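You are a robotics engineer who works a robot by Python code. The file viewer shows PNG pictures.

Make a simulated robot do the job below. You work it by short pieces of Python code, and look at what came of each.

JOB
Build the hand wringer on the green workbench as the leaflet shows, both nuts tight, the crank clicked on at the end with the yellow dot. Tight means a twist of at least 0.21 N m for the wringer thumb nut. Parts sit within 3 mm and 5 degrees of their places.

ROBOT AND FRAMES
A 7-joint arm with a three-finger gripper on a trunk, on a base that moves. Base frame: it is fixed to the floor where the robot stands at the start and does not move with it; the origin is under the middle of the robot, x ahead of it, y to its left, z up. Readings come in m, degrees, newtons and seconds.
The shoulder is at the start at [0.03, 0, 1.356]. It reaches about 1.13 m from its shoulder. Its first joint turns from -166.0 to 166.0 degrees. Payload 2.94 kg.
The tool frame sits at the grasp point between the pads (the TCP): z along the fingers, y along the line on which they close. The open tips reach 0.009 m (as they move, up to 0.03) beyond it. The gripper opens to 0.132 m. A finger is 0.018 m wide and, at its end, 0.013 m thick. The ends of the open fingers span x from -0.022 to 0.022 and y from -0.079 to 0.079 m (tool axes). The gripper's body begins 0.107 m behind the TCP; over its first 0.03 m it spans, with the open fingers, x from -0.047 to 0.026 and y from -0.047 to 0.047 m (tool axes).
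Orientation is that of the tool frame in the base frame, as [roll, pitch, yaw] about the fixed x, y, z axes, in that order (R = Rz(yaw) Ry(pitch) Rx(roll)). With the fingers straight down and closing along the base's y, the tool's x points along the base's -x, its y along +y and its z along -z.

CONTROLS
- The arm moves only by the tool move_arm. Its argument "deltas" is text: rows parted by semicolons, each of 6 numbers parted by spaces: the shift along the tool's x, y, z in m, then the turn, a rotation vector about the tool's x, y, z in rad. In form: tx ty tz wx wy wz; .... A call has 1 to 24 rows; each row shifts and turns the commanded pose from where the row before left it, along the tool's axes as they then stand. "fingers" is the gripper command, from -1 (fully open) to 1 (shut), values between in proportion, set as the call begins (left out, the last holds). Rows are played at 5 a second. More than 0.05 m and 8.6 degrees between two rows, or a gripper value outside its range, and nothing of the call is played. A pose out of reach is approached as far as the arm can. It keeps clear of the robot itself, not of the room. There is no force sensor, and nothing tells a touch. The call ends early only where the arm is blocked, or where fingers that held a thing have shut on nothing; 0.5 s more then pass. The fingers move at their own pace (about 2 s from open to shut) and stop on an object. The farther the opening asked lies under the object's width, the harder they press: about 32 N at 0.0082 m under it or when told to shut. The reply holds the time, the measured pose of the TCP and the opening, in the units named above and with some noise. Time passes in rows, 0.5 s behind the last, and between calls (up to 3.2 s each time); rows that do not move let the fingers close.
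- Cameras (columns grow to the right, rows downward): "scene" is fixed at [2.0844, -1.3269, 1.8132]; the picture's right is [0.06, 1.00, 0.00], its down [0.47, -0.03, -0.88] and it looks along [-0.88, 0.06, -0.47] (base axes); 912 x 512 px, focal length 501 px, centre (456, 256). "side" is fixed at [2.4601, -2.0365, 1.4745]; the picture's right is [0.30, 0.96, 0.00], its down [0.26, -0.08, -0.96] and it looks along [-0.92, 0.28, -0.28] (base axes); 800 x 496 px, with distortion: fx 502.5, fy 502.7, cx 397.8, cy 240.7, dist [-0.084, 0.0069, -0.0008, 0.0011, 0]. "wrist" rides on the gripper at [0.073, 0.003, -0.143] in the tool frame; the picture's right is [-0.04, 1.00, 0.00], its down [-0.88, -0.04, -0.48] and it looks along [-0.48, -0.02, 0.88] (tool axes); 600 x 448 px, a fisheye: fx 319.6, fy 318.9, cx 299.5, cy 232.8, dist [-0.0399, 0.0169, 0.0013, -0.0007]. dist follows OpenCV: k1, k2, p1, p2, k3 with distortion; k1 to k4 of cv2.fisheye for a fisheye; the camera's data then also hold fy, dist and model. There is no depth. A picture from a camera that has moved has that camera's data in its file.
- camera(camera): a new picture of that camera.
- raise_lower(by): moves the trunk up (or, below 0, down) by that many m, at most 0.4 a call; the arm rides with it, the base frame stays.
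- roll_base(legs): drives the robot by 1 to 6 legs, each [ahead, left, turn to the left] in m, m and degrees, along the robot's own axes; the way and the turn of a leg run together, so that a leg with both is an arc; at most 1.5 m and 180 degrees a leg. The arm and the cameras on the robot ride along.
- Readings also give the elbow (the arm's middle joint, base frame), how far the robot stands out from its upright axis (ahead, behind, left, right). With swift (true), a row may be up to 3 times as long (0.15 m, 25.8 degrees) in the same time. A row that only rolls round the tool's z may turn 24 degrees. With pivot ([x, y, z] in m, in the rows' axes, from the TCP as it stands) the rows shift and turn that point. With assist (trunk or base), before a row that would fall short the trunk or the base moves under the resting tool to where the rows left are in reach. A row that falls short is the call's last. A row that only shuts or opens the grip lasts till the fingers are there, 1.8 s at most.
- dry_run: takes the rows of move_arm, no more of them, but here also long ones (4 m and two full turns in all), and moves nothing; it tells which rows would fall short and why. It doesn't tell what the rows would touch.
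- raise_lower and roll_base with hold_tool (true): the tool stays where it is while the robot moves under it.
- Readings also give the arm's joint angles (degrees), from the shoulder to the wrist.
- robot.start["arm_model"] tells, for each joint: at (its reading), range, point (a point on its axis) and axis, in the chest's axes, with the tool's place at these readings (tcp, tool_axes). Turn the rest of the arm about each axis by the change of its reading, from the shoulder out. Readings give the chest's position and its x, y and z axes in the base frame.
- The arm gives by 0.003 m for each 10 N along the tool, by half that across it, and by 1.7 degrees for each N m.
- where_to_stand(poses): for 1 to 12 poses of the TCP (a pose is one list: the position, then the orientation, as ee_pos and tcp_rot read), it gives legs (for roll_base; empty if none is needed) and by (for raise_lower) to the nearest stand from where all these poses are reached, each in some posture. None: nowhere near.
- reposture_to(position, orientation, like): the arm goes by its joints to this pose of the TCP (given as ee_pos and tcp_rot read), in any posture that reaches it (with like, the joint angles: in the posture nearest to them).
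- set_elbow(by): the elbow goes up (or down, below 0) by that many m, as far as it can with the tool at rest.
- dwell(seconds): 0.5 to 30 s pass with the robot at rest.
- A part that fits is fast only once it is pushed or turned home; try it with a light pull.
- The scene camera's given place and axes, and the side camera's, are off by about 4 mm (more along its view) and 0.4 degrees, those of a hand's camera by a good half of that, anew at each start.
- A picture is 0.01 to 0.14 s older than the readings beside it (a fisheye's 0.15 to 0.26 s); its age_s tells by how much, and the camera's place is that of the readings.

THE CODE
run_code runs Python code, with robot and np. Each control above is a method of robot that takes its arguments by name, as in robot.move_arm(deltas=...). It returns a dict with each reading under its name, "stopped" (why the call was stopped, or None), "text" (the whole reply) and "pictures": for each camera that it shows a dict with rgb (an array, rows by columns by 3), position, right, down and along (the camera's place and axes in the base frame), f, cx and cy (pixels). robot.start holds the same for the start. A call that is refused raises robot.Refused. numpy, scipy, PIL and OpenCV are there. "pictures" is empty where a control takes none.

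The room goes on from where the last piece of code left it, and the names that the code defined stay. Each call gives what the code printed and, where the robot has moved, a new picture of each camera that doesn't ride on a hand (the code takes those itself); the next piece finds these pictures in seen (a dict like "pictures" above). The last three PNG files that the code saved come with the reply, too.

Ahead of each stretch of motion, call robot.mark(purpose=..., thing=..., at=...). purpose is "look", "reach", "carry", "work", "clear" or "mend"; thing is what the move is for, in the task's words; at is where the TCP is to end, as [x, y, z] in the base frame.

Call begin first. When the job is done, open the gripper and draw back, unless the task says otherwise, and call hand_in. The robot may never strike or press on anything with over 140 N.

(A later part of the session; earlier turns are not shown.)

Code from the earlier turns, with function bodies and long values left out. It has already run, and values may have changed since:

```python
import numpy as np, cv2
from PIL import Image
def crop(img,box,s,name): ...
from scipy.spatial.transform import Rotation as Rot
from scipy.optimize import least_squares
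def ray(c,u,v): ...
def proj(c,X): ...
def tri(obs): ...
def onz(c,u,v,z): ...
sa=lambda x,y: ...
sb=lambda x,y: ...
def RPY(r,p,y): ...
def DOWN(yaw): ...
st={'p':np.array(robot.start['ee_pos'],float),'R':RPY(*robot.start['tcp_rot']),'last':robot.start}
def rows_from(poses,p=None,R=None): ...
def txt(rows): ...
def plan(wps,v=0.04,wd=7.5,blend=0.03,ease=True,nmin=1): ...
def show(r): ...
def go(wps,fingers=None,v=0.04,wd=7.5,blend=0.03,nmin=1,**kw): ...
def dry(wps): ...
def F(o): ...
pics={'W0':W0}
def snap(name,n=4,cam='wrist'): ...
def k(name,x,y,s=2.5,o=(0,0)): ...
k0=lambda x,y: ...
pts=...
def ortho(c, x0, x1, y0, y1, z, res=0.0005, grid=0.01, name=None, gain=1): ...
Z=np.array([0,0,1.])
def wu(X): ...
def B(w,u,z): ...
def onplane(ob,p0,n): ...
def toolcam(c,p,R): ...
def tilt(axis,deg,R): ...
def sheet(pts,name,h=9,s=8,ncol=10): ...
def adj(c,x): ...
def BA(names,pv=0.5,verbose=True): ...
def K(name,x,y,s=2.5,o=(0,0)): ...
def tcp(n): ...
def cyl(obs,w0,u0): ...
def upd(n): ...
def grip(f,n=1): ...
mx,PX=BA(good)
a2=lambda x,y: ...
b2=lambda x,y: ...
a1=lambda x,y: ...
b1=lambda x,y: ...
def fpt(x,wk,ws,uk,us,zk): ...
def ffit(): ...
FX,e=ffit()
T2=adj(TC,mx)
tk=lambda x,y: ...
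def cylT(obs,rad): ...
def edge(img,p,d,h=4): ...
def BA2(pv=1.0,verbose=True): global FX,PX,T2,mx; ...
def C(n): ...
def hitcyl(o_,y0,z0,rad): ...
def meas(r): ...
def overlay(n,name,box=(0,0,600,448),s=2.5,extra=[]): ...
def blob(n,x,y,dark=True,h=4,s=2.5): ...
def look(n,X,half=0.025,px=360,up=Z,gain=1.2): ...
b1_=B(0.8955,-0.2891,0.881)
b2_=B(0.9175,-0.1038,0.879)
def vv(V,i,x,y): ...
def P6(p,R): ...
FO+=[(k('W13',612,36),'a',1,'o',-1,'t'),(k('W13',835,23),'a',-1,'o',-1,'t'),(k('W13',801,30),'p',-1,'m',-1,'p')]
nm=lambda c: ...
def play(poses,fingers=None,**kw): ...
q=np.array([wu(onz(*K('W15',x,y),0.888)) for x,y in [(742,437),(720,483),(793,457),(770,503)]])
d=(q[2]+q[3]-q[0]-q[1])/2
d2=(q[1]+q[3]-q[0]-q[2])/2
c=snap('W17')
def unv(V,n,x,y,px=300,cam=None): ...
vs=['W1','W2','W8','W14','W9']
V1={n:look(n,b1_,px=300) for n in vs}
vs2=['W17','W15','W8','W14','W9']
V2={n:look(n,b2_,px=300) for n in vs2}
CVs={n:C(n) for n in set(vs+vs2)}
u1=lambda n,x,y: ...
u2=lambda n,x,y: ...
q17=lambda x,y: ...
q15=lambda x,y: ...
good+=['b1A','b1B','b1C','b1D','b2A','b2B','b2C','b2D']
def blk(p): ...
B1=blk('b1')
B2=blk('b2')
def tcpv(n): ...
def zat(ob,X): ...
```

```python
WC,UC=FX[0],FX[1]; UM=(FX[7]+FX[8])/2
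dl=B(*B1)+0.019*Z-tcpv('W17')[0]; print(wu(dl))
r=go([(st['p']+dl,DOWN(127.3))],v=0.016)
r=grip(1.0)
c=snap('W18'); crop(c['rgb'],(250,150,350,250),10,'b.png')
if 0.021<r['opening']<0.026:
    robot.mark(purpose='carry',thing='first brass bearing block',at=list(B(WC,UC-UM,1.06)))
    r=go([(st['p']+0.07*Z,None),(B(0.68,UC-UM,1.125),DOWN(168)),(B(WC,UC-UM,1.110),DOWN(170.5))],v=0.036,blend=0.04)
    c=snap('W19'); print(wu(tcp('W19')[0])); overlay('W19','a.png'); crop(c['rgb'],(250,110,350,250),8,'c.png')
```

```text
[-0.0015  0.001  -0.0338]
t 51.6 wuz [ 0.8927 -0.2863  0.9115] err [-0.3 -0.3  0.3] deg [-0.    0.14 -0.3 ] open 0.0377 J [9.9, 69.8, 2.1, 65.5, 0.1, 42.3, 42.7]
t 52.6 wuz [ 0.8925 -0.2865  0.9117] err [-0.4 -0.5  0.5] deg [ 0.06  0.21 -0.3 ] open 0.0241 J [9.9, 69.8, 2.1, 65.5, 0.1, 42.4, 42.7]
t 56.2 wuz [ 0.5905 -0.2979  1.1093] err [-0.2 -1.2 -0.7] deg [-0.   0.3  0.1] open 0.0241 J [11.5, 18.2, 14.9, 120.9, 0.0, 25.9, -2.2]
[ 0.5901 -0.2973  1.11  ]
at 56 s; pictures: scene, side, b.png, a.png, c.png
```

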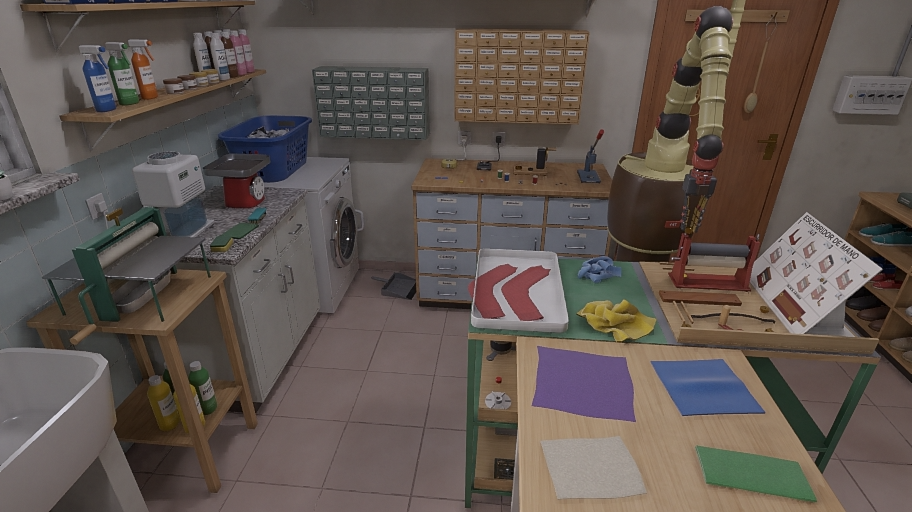

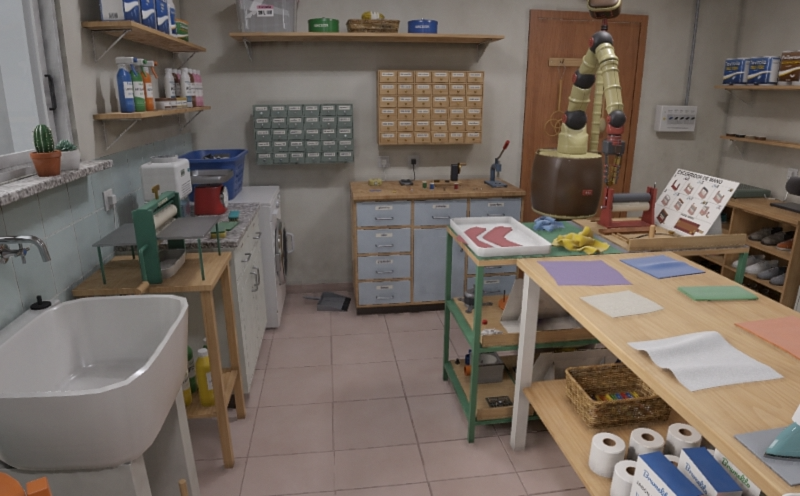

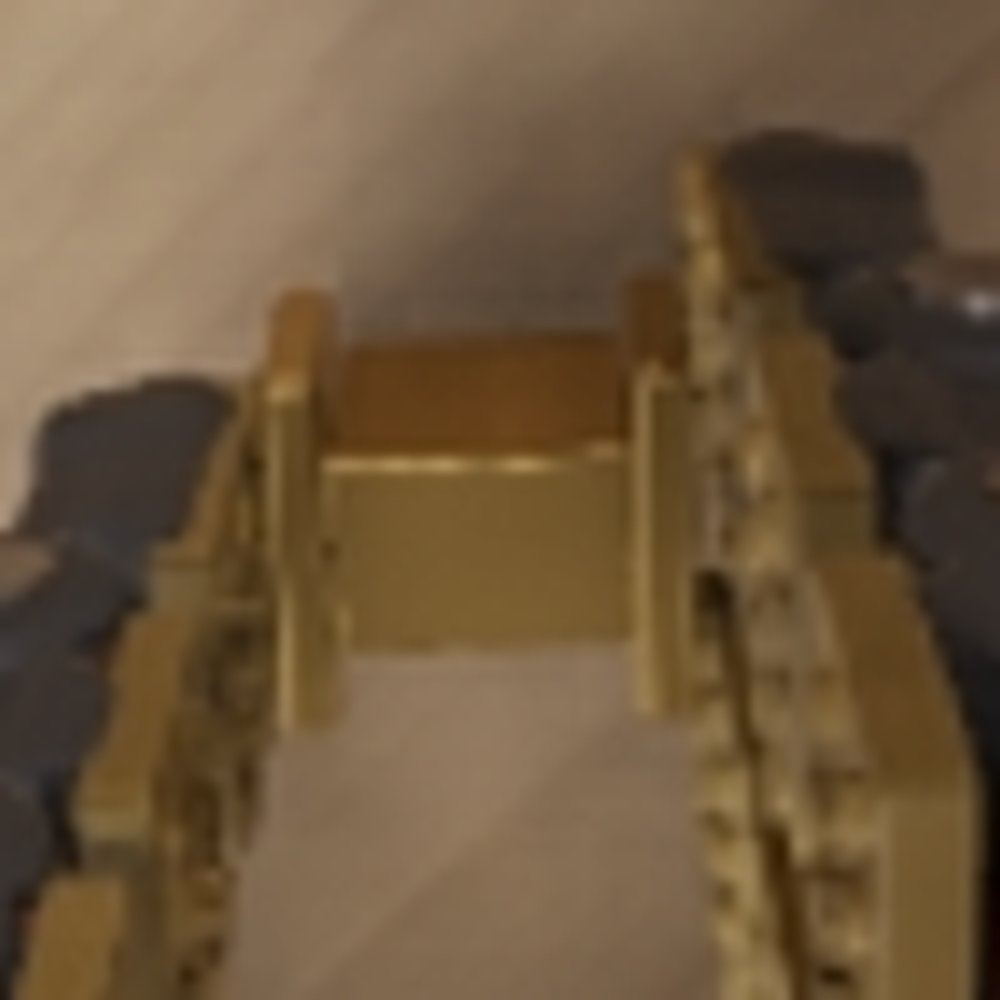

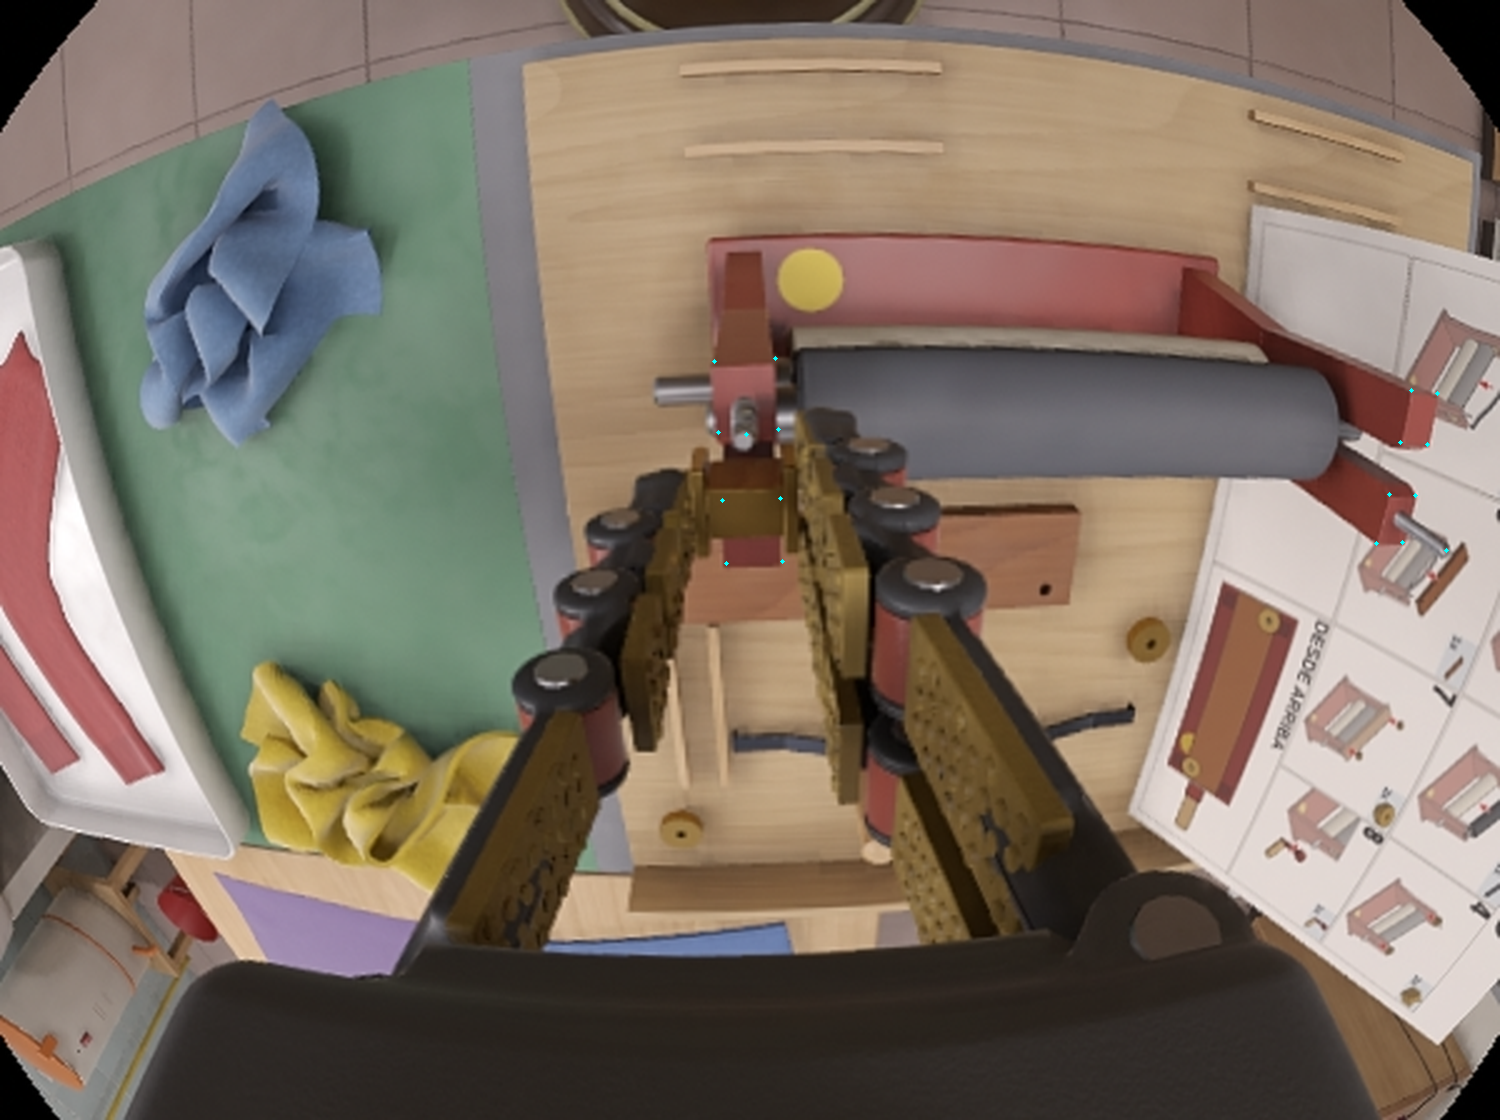

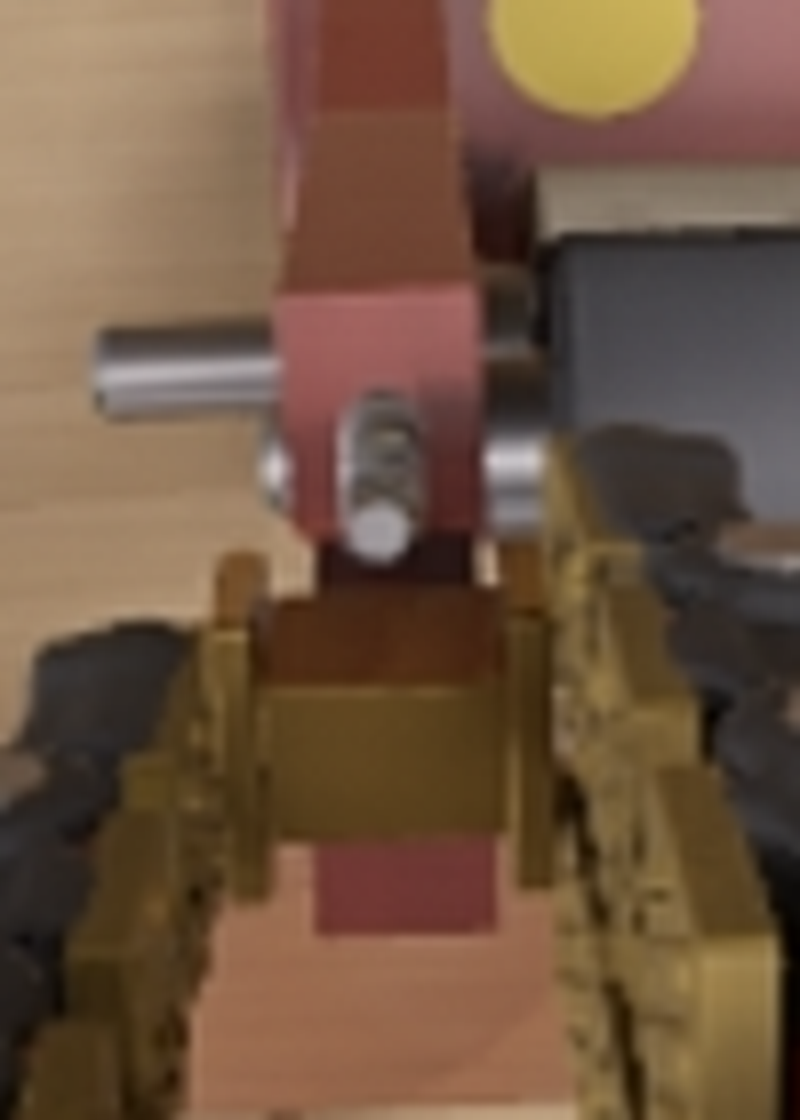

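```python
q=lambda x,y:k('W19',x,y,8,(250,110))
FO+=[(q(274,296),'a',-1,'o',-1,'t'),(q(479,285),'a',-1,'i',-1,'t'),(q(315,938),'a',1,'o',-1,'t'),(q(498,932),'a',1,'i',-1,'t'),(q(378,533),'p',-1,'m',-1,'p'),(q(316,112),'a',-1,'o',-1,'b'),(q(455,107),'a',-1,'i',-1,'b'),
 (k('W19',1411,391),'a',-1,'i',1,'t'),(k('W19',1437,395),'a',-1,'o',1,'t'),(k('W19',1375,545),'a',1,'i',1,'t'),(k('W19',1426,447),'c',-1,'o',1,'t')]
pts['dot'].append(blob('W19',811,280,False,16)); pts['barholeR'].append(blob('W19',1045,590)); pts['nut1'].append(blob('W19',1151,643,h=3)); pts['nut2'].append(blob('W19',681,833,h=3))
pts['boardc'].append(k('W19',523,65)); pts['baseLL'].append(k('W19',708,240)); pts['leafBR'].append(k('W19',1128,815)); pts['nutpic'].append(k('W19',1269,621)); pts['nutpic2'].append(k('W19',1190,767))
BA2(verbose=False)
p,R=tcpv('W19'); print(wu(p),wu(np.degrees((R*DOWN(170.5).inv()).as_rotvec())))
def heldblk(corners):
    L=np.array([[.011,-.0105,0],[-.011,-.0105,0],[.011,.0105,0],[-.011,.0105,0]]); uv=np.array([c[1:] for c in corners])
    s=least_squares(lambda x:(proj(T2,L+x)-uv).ravel(),[0,0,.019]); print('size fit',s.x.round(4),s.fun.round(1))
    Q=np.array([onz(T2,*c[1:],0.019) for c in corners]); print(Q,Q.mean(0)); return Q.mean(0)
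hb=heldblk([q(232,630),q(250,903),q(530,618),q(538,889)])
print('block bottom',wu(p+R.apply(hb+[0,0,0.019])),'target',FX[0],FX[1]-(FX[7]+FX[8])/2,FX[9])
```

```text
mount [0.77 1.53 0.99] [0.014 0.059 0.072] sd [0.27 1.03 1.9 ] [0.056 0.066 0.082] fing [ 0.0061 -0.0708  0.0284  0.0004] rms 0.95 max 5.6
{'w': 0.5908, 'u': -0.182, 'yaw': -0.0006, 'a': 0.0286, 'c': 0.0096, 's': 0.0064, 'p': 0.0176, 'i': 0.1072, 'o': 0.1227, 'top': 1.0559, 'bot': 0.9585, 'stud': 1.0847} [0.4 0.4 1.6 0.1 0.1 0.2 0.1 0.2 0.2 2.1 2.  2.1]
[ 0.5892 -0.2969  1.1094] [-0.0253  0.1901 -0.1745]
size fit [-0.0024 -0.0003  0.0268] [ 0.1 -0.2  0.5  0.1 -0.2 -0.3 -0.3  0.5]
[[ 0.0113 -0.0102  0.019 ]
 [-0.0095 -0.0104  0.019 ]
 [ 0.0112  0.01    0.019 ]
 [-0.0093  0.0101  0.019 ]] [ 0.000925 -0.000125  0.019   ]
block bottom [ 0.5882 -0.297   1.0714] target 0.590801811963355 -0.2969178341469913 1.0558796274287907
at 56 s; pictures: none, as the robot has not moved
```

```python
p1=st['p']+B(0.0013,0,0)
r=play([(p1+Z*(z-p1[2]),st['R']) for z in (1.105,1.100,1.096,1.093,1.090,1.087,1.084)])
c=snap('W20'); crop(c['rgb'],(250,110,350,270),6,'a.png')
if abs(meas(r)[2]-1.084)<0.002:
    r=go([(p1+Z*(1.0625-p1[2]),None)],v=0.007)
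    c=snap('W21'); crop(c['rgb'],(250,110,350,270),6,'b.png')
sc=snap('S5',8,'scene'); crop(sc['rgb'],(660,210,720,275),14,'c.png')
```

```text
t 57.8 wuz [ 0.5907 -0.2972  1.0935] err [-1.3 -0.5  9.5] deg [ 0.2  0.2 -0. ] open 0.0241 J [11.6, 20.1, 15.9, 119.9, 0.5, 24.0, -2.7]
at 58 s; pictures: scene, side, a.png, c.png
```

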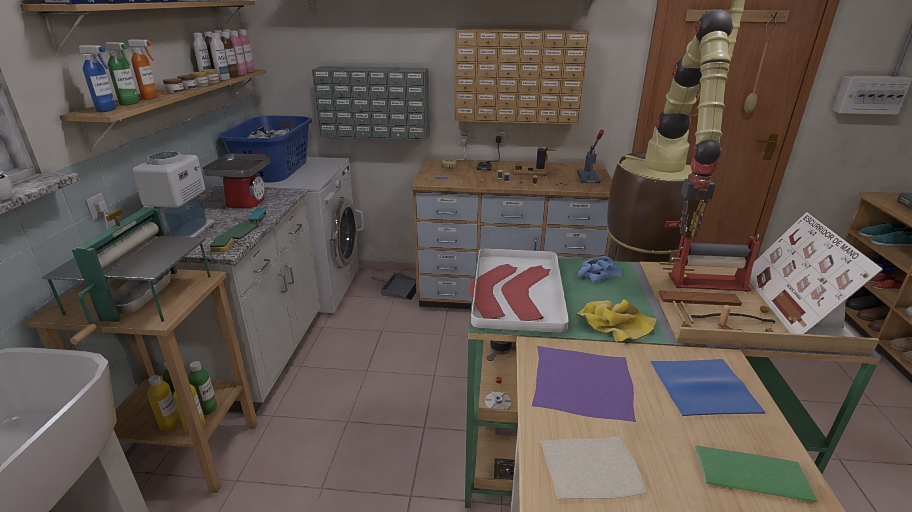

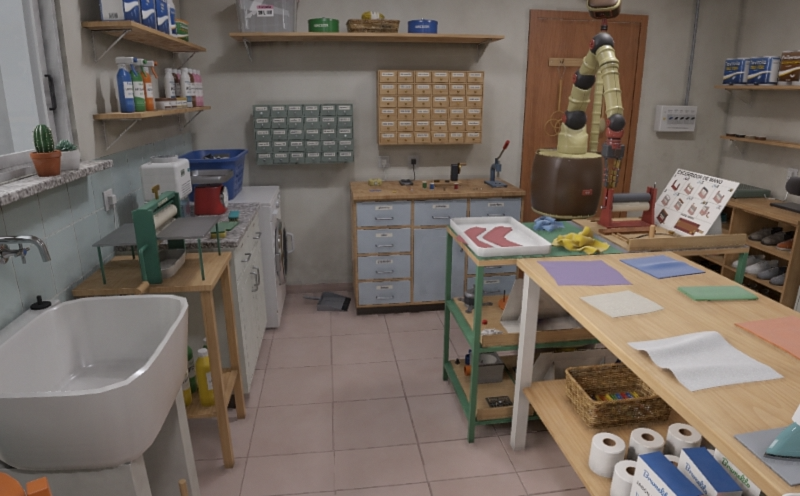

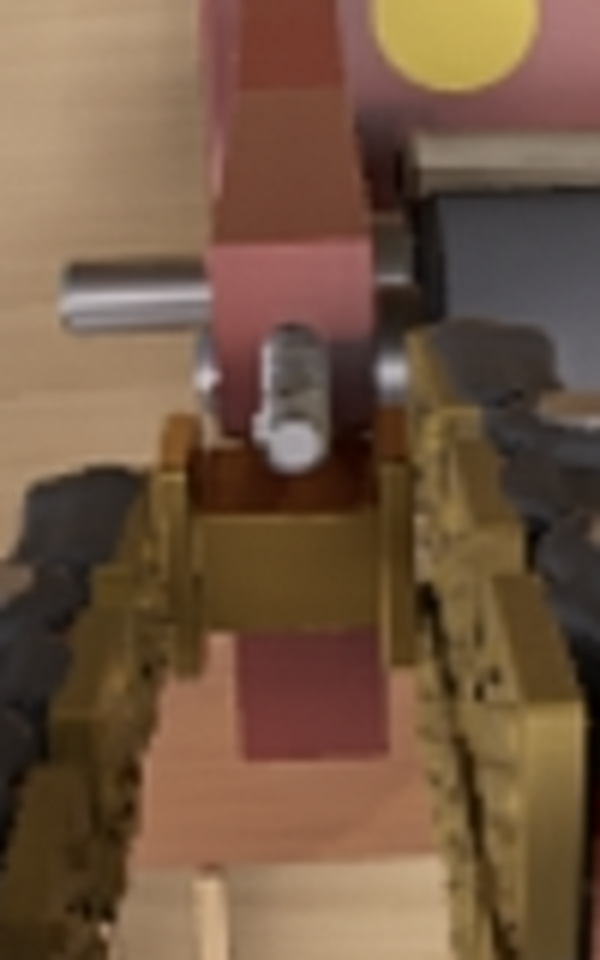

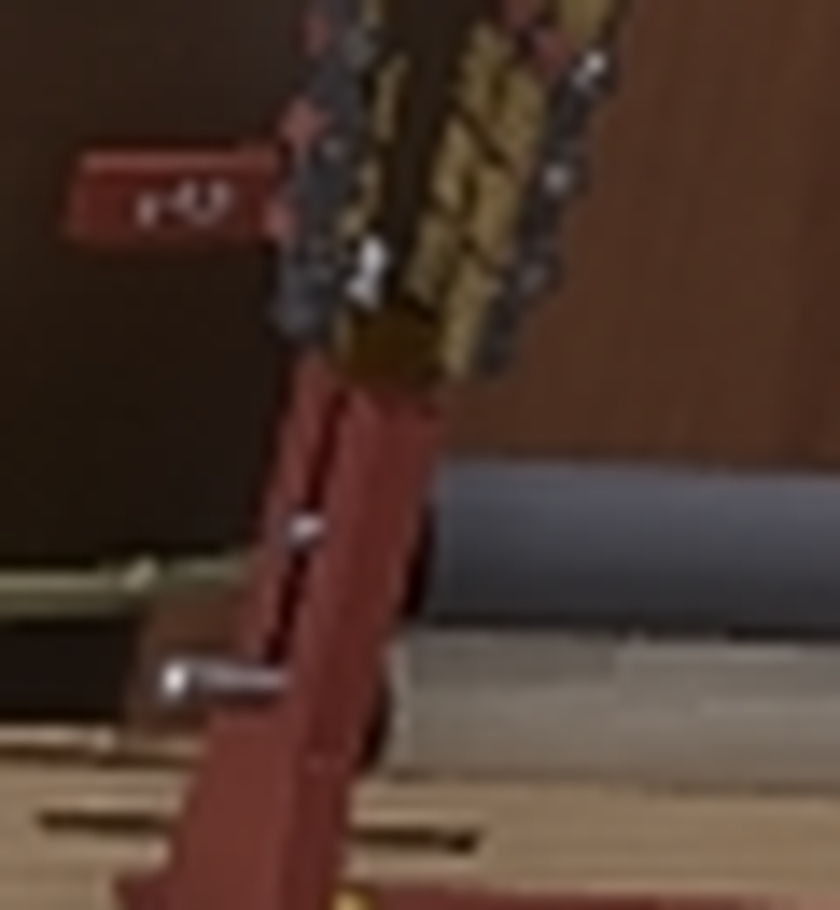

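```python
crop(pics['W20']['rgb'],(270,145,330,245),12,'a.png')
def rel(obs,us):
    # frame corners seen in one picture -> upright top centre in tool frame
    Rr=DOWN(170.5); c0=fpt(FX,'0',1,'m',us,'t'); L=Rr.inv().apply(np.array([fpt(FX,*o[1:]) for o in obs])-c0); uv=np.array([o[0][1:] for o in obs])
    s=least_squares(lambda x:np.r_[(proj(T2,Rot.from_rotvec(x[3:]).apply(L)+x[:3])-uv).ravel()/.3,x[3:]/0.004],[0,0,.04,0,0,0],x_scale=.001); print('upright top in tool',s.x[:3].round(4),np.degrees(s.x[3:]).round(2),(s.fun*.3).round(1)); return s.x
q=lambda x,y:k('W20',x,y,6,(250,110))
rel([(q(211,246),'a',-1,'o',-1,'t'),(q(372,238),'a',-1,'i',-1,'t'),(q(242,761),'a',1,'o',-1,'t'),(q(389,755),'a',1,'i',-1,'t'),(q(295,446),'p',-1,'m',-1,'p'),(q(237,93),'a',-1,'o',-1,'b'),(q(345,88),'a',-1,'i',-1,'b')],-1)
rel([o for o in FO if o[0][0] is pics['W19'] and o[4]==-1],-1)
for x,y in [(179,415),(393,408),(193,420),(378,415)]: print(onz(T2,*q(x,y)[1:],0.038))
```

```text
upright top in tool [-0.0009  0.001   0.0381] [ 0.14 -0.03 -0.07] [-0.1 -0.1 -0.2  0.1  0.2  0.  -0.3  0.1  0.2 -0.1  0.2 -0.1  0.  -0.
  0.2 -0.  -0.1]
upright top in tool [-0.0018 -0.      0.0535] [-0.14 -0.08  0.03] [ 0.4 -0.2 -0.5  0.1  0.2  0.1 -0.2  0.1  0.1  0.   0.2 -0.  -0.3 -0.1
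 -0.2 -0.1  0. ]
[ 0.0104 -0.0109  0.038 ]
[0.0102 0.0104 0.038 ]
[ 0.0098 -0.0095  0.038 ]
[0.0095 0.0089 0.038 ]
at 58 s; pictures: a.png
```

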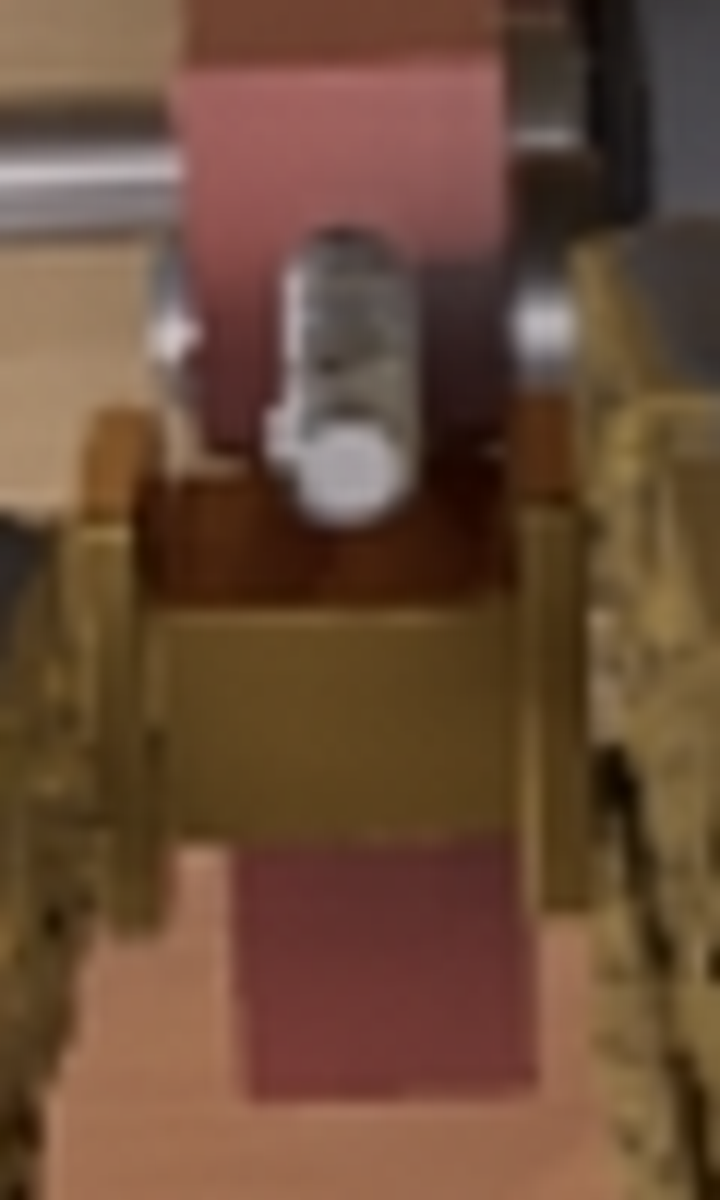

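```python
robot.mark(purpose='mend',thing='first brass bearing block',at=list(B(WC,UC-UM,1.0625)))
p1=st['p']+B(0,0.0011,0)
r=play([(st['p']+0.008*Z,st['R']),(p1+Z*(1.096-p1[2]),st['R'])])
c=snap('W21'); crop(c['rgb'],(250,110,350,270),6,'a.png')
```

```text
t 59.3 wuz [ 0.5907 -0.2959  1.0952] err [-1.2 -0.3 -0.8] deg [-0.1  0.2 -0.1] open 0.0241 J [11.3, 19.5, 15.9, 120.3, 0.0, 24.4, -1.9]
at 59 s; pictures: scene, side, a.png
```

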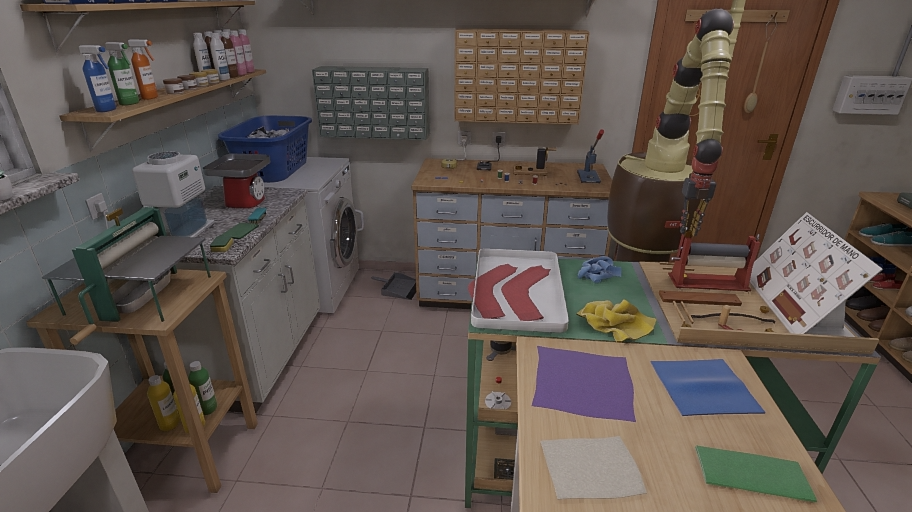

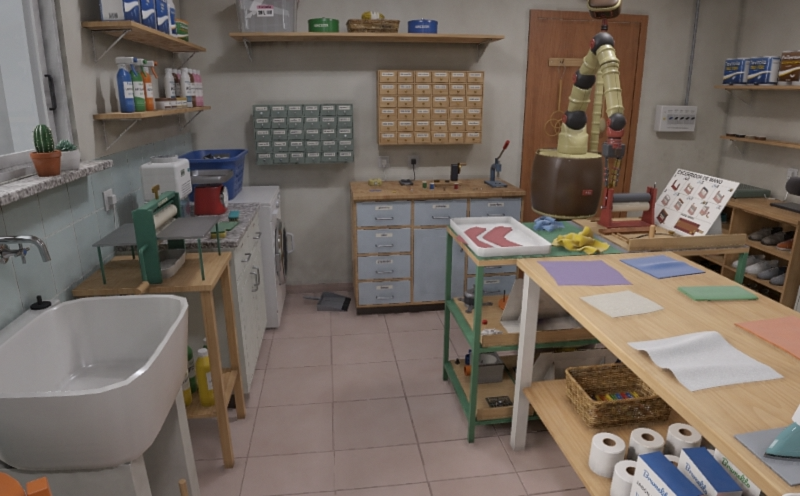

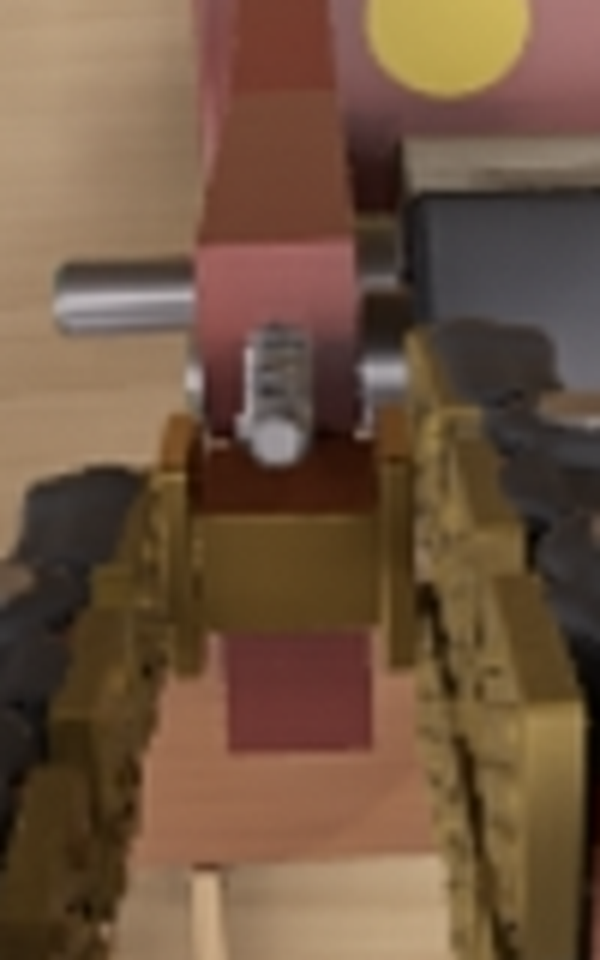

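```python
robot.mark(purpose='carry',thing='first brass bearing block',at=list(B(WC,UC-UM,1.0625)))
p1=st['p'].copy()
r=play([(p1+Z*(z-p1[2]),st['R']) for z in (1.094,1.0915,1.088)])
if abs(meas(r)[2]-1.088)<0.002:
    r=go([(p1+Z*(1.0625-p1[2]),None)],v=0.007)
c=snap('W22'); crop(c['rgb'],(230,110,370,290),6,'a.png')
sc=snap('S5',8,'scene'); crop(sc['rgb'],(660,210,720,275),14,'c.png')
```

```text
t 60.2 wuz [ 0.5923 -0.2958  1.0879] err [ 0.4 -0.2 -0.1] deg [-0.1  0.2 -0.1] open 0.0241 J [11.4, 20.2, 16.3, 119.9, 0.0, 23.5, -2.0]
t 61.6 wuz [ 0.5916 -0.2976  1.0623] err [-0.3 -2.  -0.2] deg [-0.1  0.2 -0.1] open 0.0241 J [11.3, 22.7, 17.9, 118.9, -0.1, 20.5, -2.0]
at 62 s; pictures: scene, side, a.png, c.png
```

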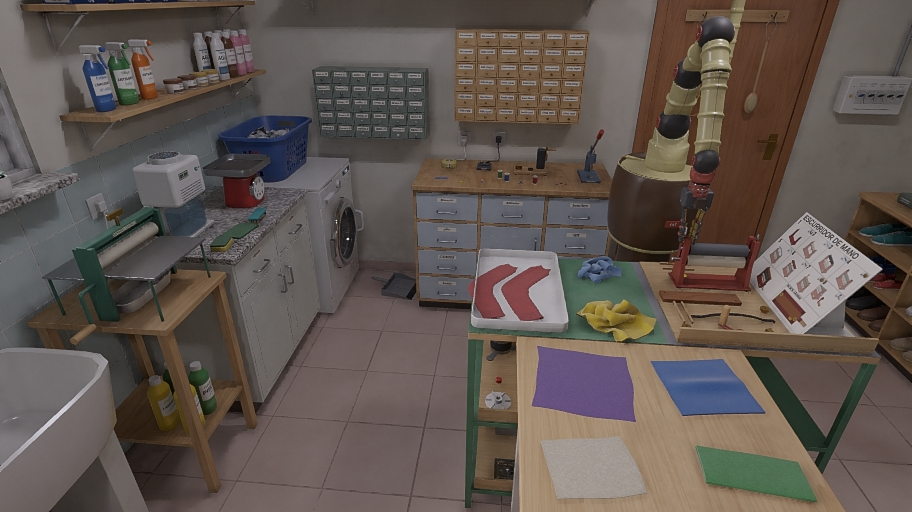

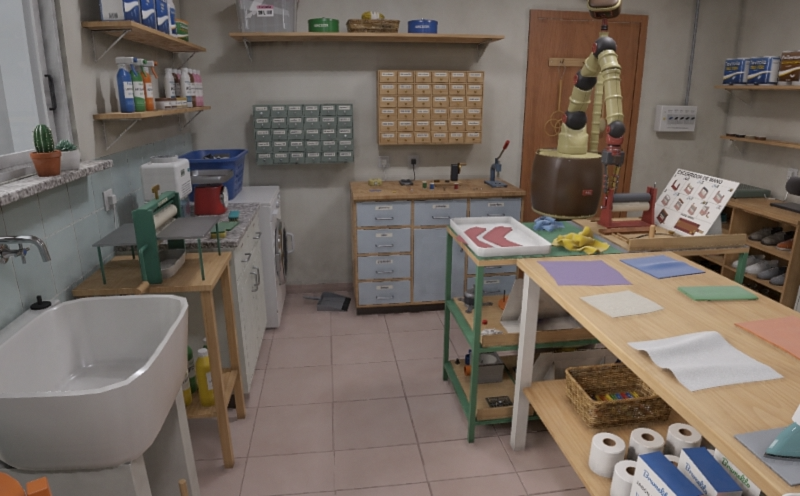

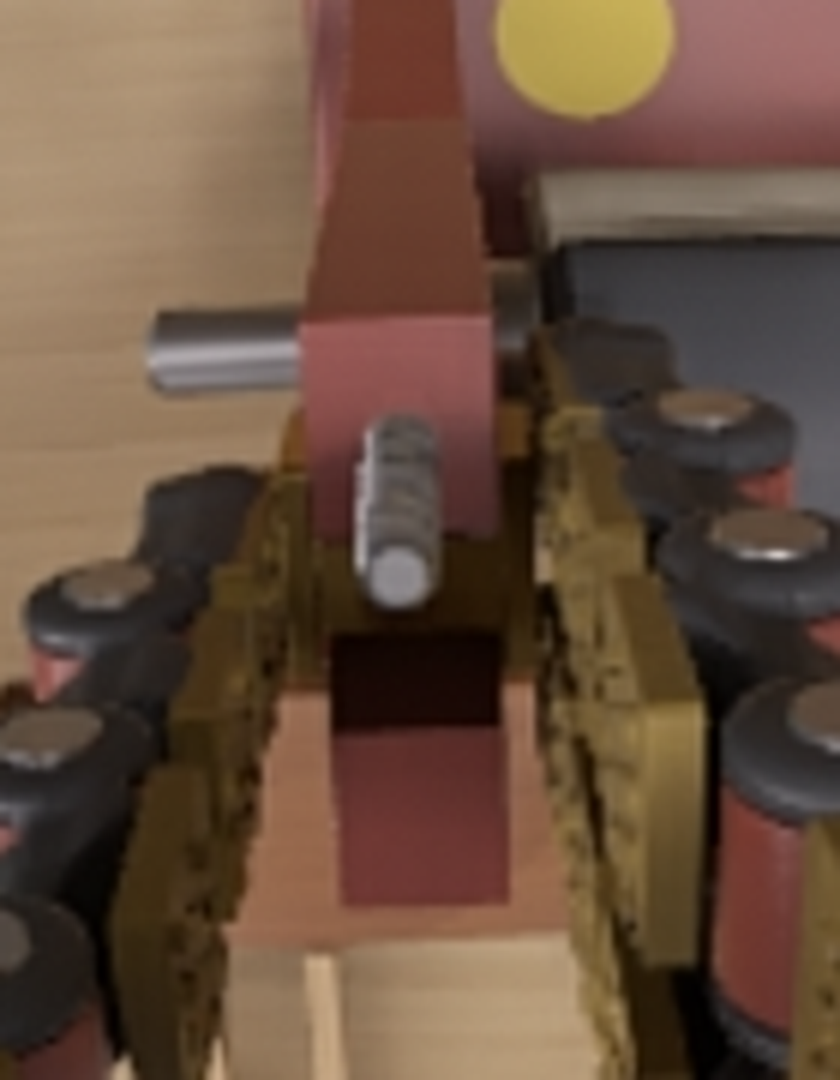

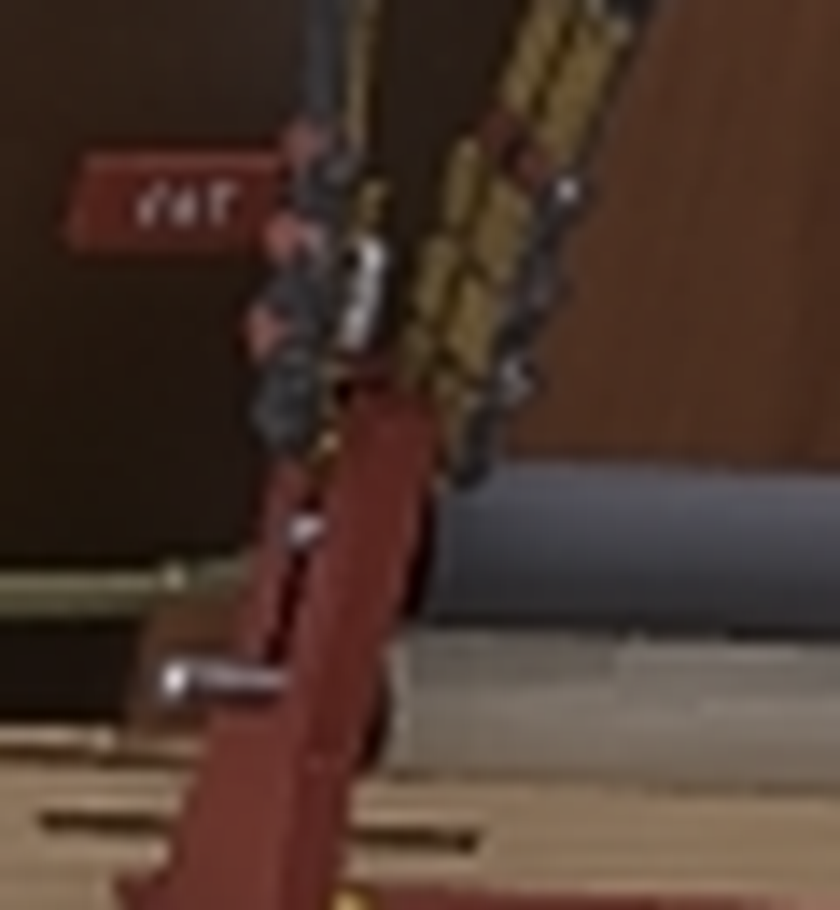

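```python
robot.mark(purpose='clear',thing='first brass bearing block',at=list(B(WC,UC-UM,1.125)))
p1=st['p']-0.0012*Z
r=play([(p1,st['R'])]*3,fingers=F(0.034))
c=snap('W23'); crop(c['rgb'],(230,110,370,290),6,'a.png')
robot.mark(purpose='reach',thing='second brass bearing block',at=list(B(*B2)+0.021*Z))
r=go([(p1+0.075*Z,None),(B(0.72,-0.24,1.11),DOWN(205)),(B(0.90,-0.11,1.00),DOWN(272)),(B(B2[0],B2[1],0.955),DOWN(277.2))],blend=0.02,wd=8.3)
c=snap('W24'); print(wu(tcp('W24')[0])); overlay('W24','b.png',extra=list(PX.values()))
sc=snap('S6',8,'scene'); crop(sc['rgb'],(660,210,720,275),14,'c.png')
```

```text
t 62.5 wuz [ 0.5917 -0.2962  1.0623] err [-0.3 -0.6  1. ] deg [-0.2  0.  -0.1] open 0.0339 J [11.3, 22.7, 18.0, 119.0, 0.0, 20.1, -1.9]
t 67.0 wuz [ 0.9104 -0.1052  0.9541] err [-0.3 -0.4 -0.9] deg [-0.13 -0.25 -0.3 ] open 0.0339 J [-3.6, 69.5, 3.8, 56.0, -0.2, 50.1, -93.5]
[ 0.9109 -0.1048  0.9546]
at 67 s; pictures: scene, side, a.png, b.png, c.png
```

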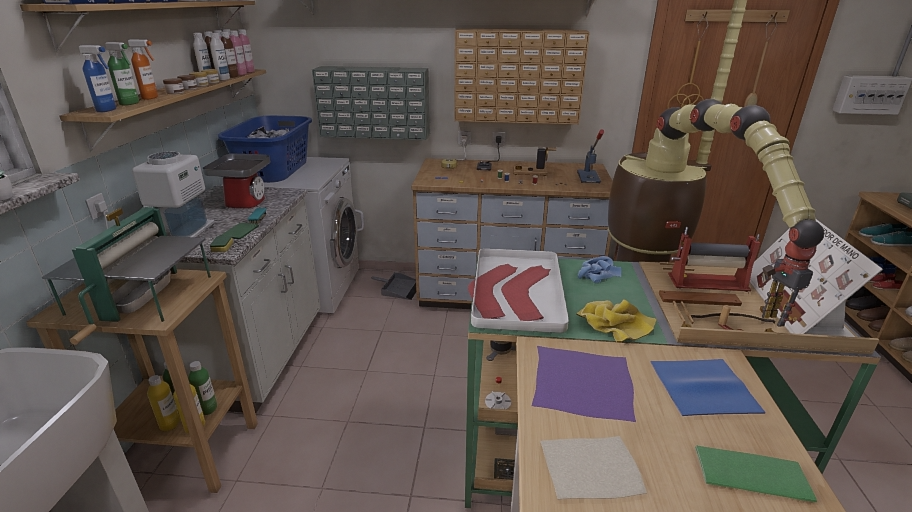

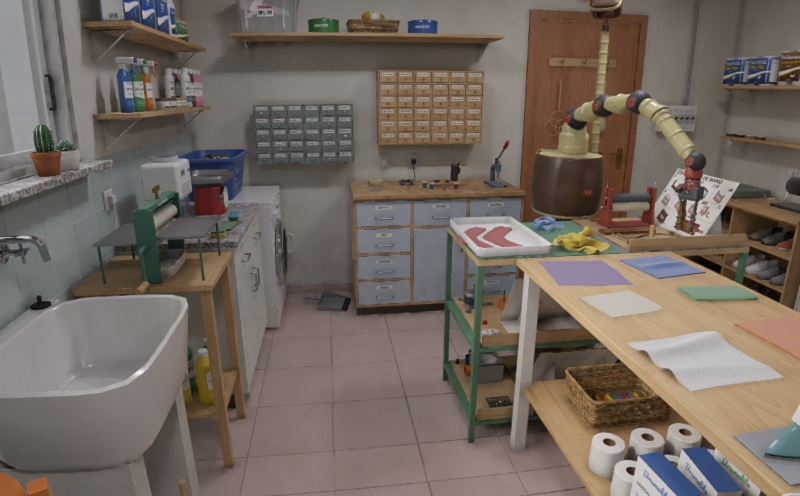

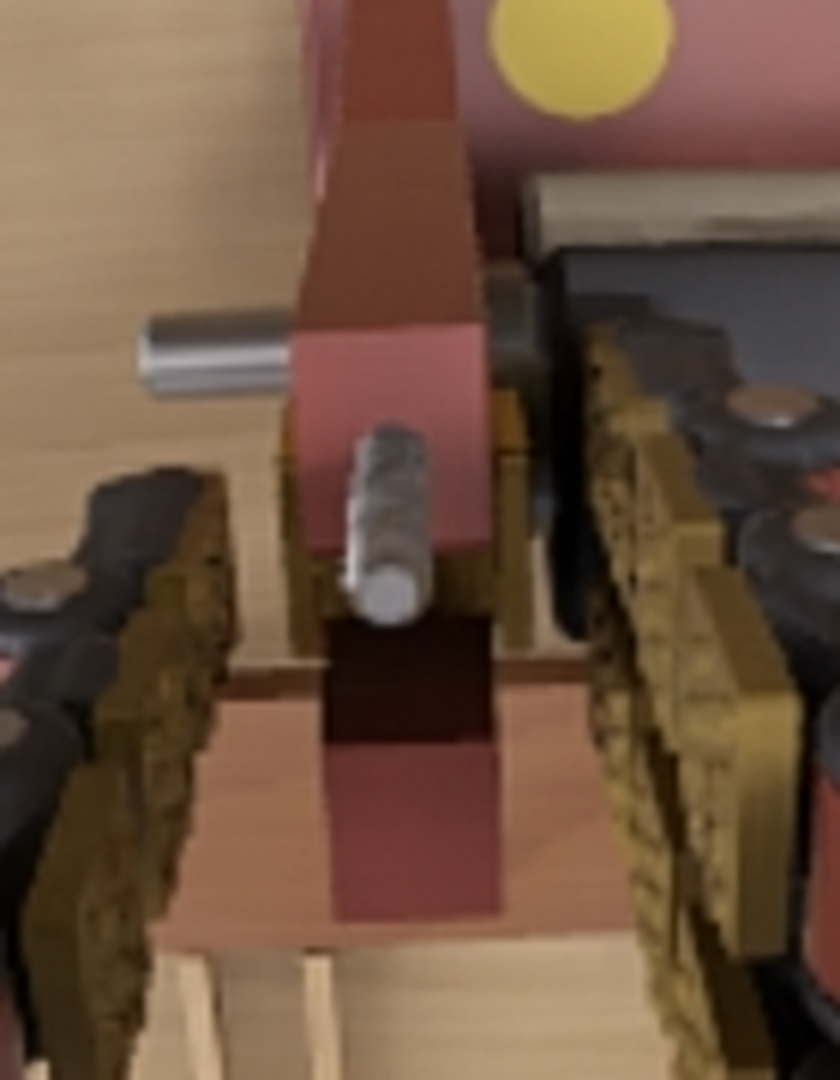

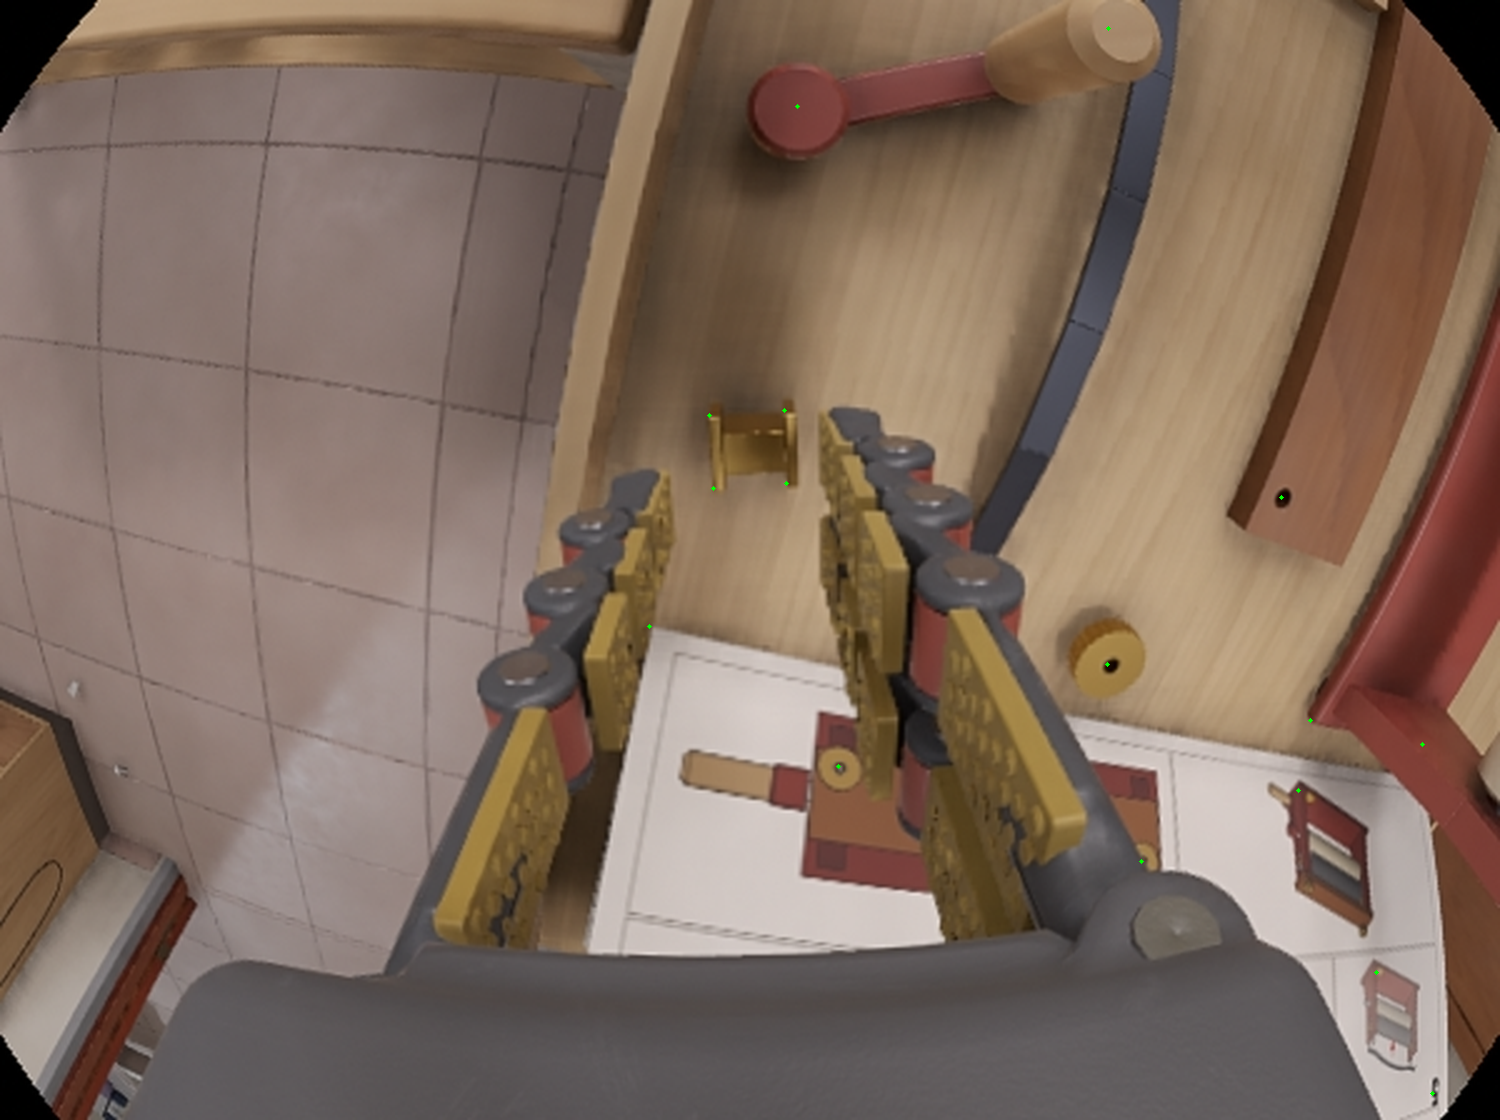

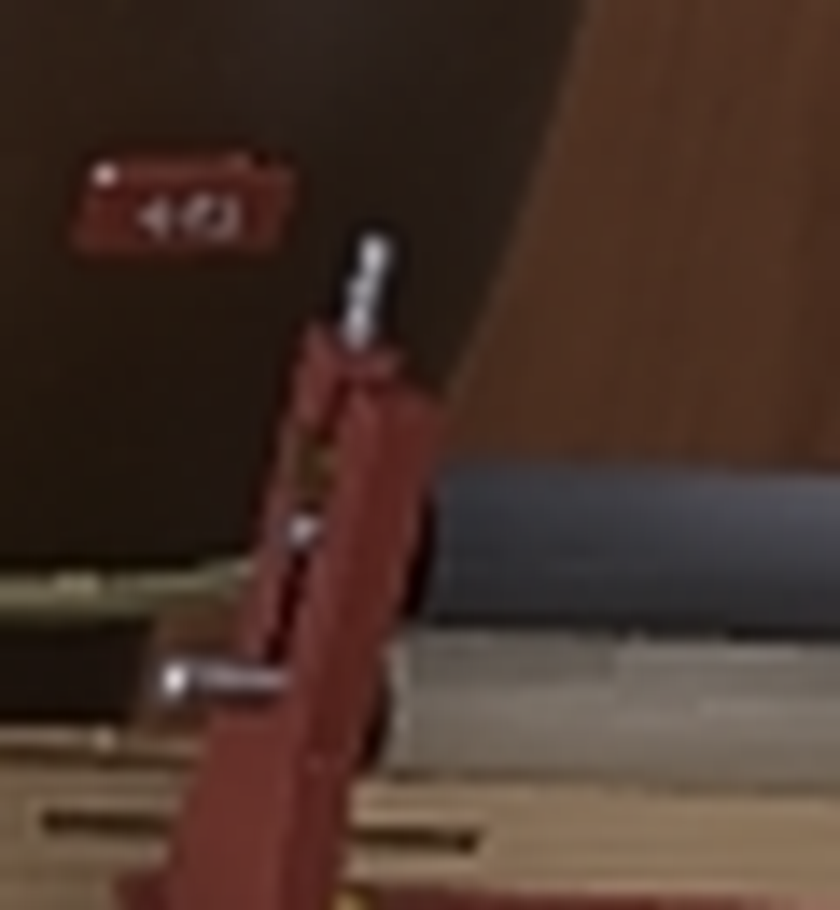

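```python
pts['b2D'].append(k('W24',715,417)); pts['b2C'].append(k('W24',719,490)); pts['b2B'].append(k('W24',790,413)); pts['b2A'].append(k('W24',792,487))
pts['hub'].append(k('W24',799,108)); pts['cranktop'].append(k('W24',1118,30)); pts['barholeR'].append(blob('W24',1283,498,h=5)); pts['nut1'].append(blob('W24',1111,665,h=5)); pts['nutpic2'].append(k('W24',840,769)); pts['dot5'].append(k('W24',1378,973))
BA2(verbose=False); B2=blk('b2'); p,R=tcpv('W24'); print(wu(p),wu(tcp('W24')[0]))
print('rail foot',[wu(onz(*K('W24',x,y),0.870)) for x,y in [(706,20),(640,280),(606,440)]]))
print('rail top',[wu(onplane(K('W24',x,y),B(0.9525,0,0),Wv)) for x,y in [(686,20),(620,280),(588,440)]])
for n in ['hub','cranktop','nut1','nut2','barholeL','barholeR']: print(n,wu(PX[n]))
for n in good:
    for c,u,v in pts[n]:
        e=proj(CV[nm(c)],PX[n])-[u,v]
        if np.abs(e).max()>0.8: print('res',n,nm(c),e.round(1))
crop(pics['W24']['rgb'],(260,150,340,230),12,'b.png')
```

```text
Traceback (most recent call last):
  File "code37", line 5
    print('rail foot',[wu(onz(*K('W24',x,y),0.870)) for x,y in [(706,20),(640,280),(606,440)]]))
                                                                                               ^
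SyntaxError: unmatched ')'
at 67 s; pictures: none, as the robot has not moved
```

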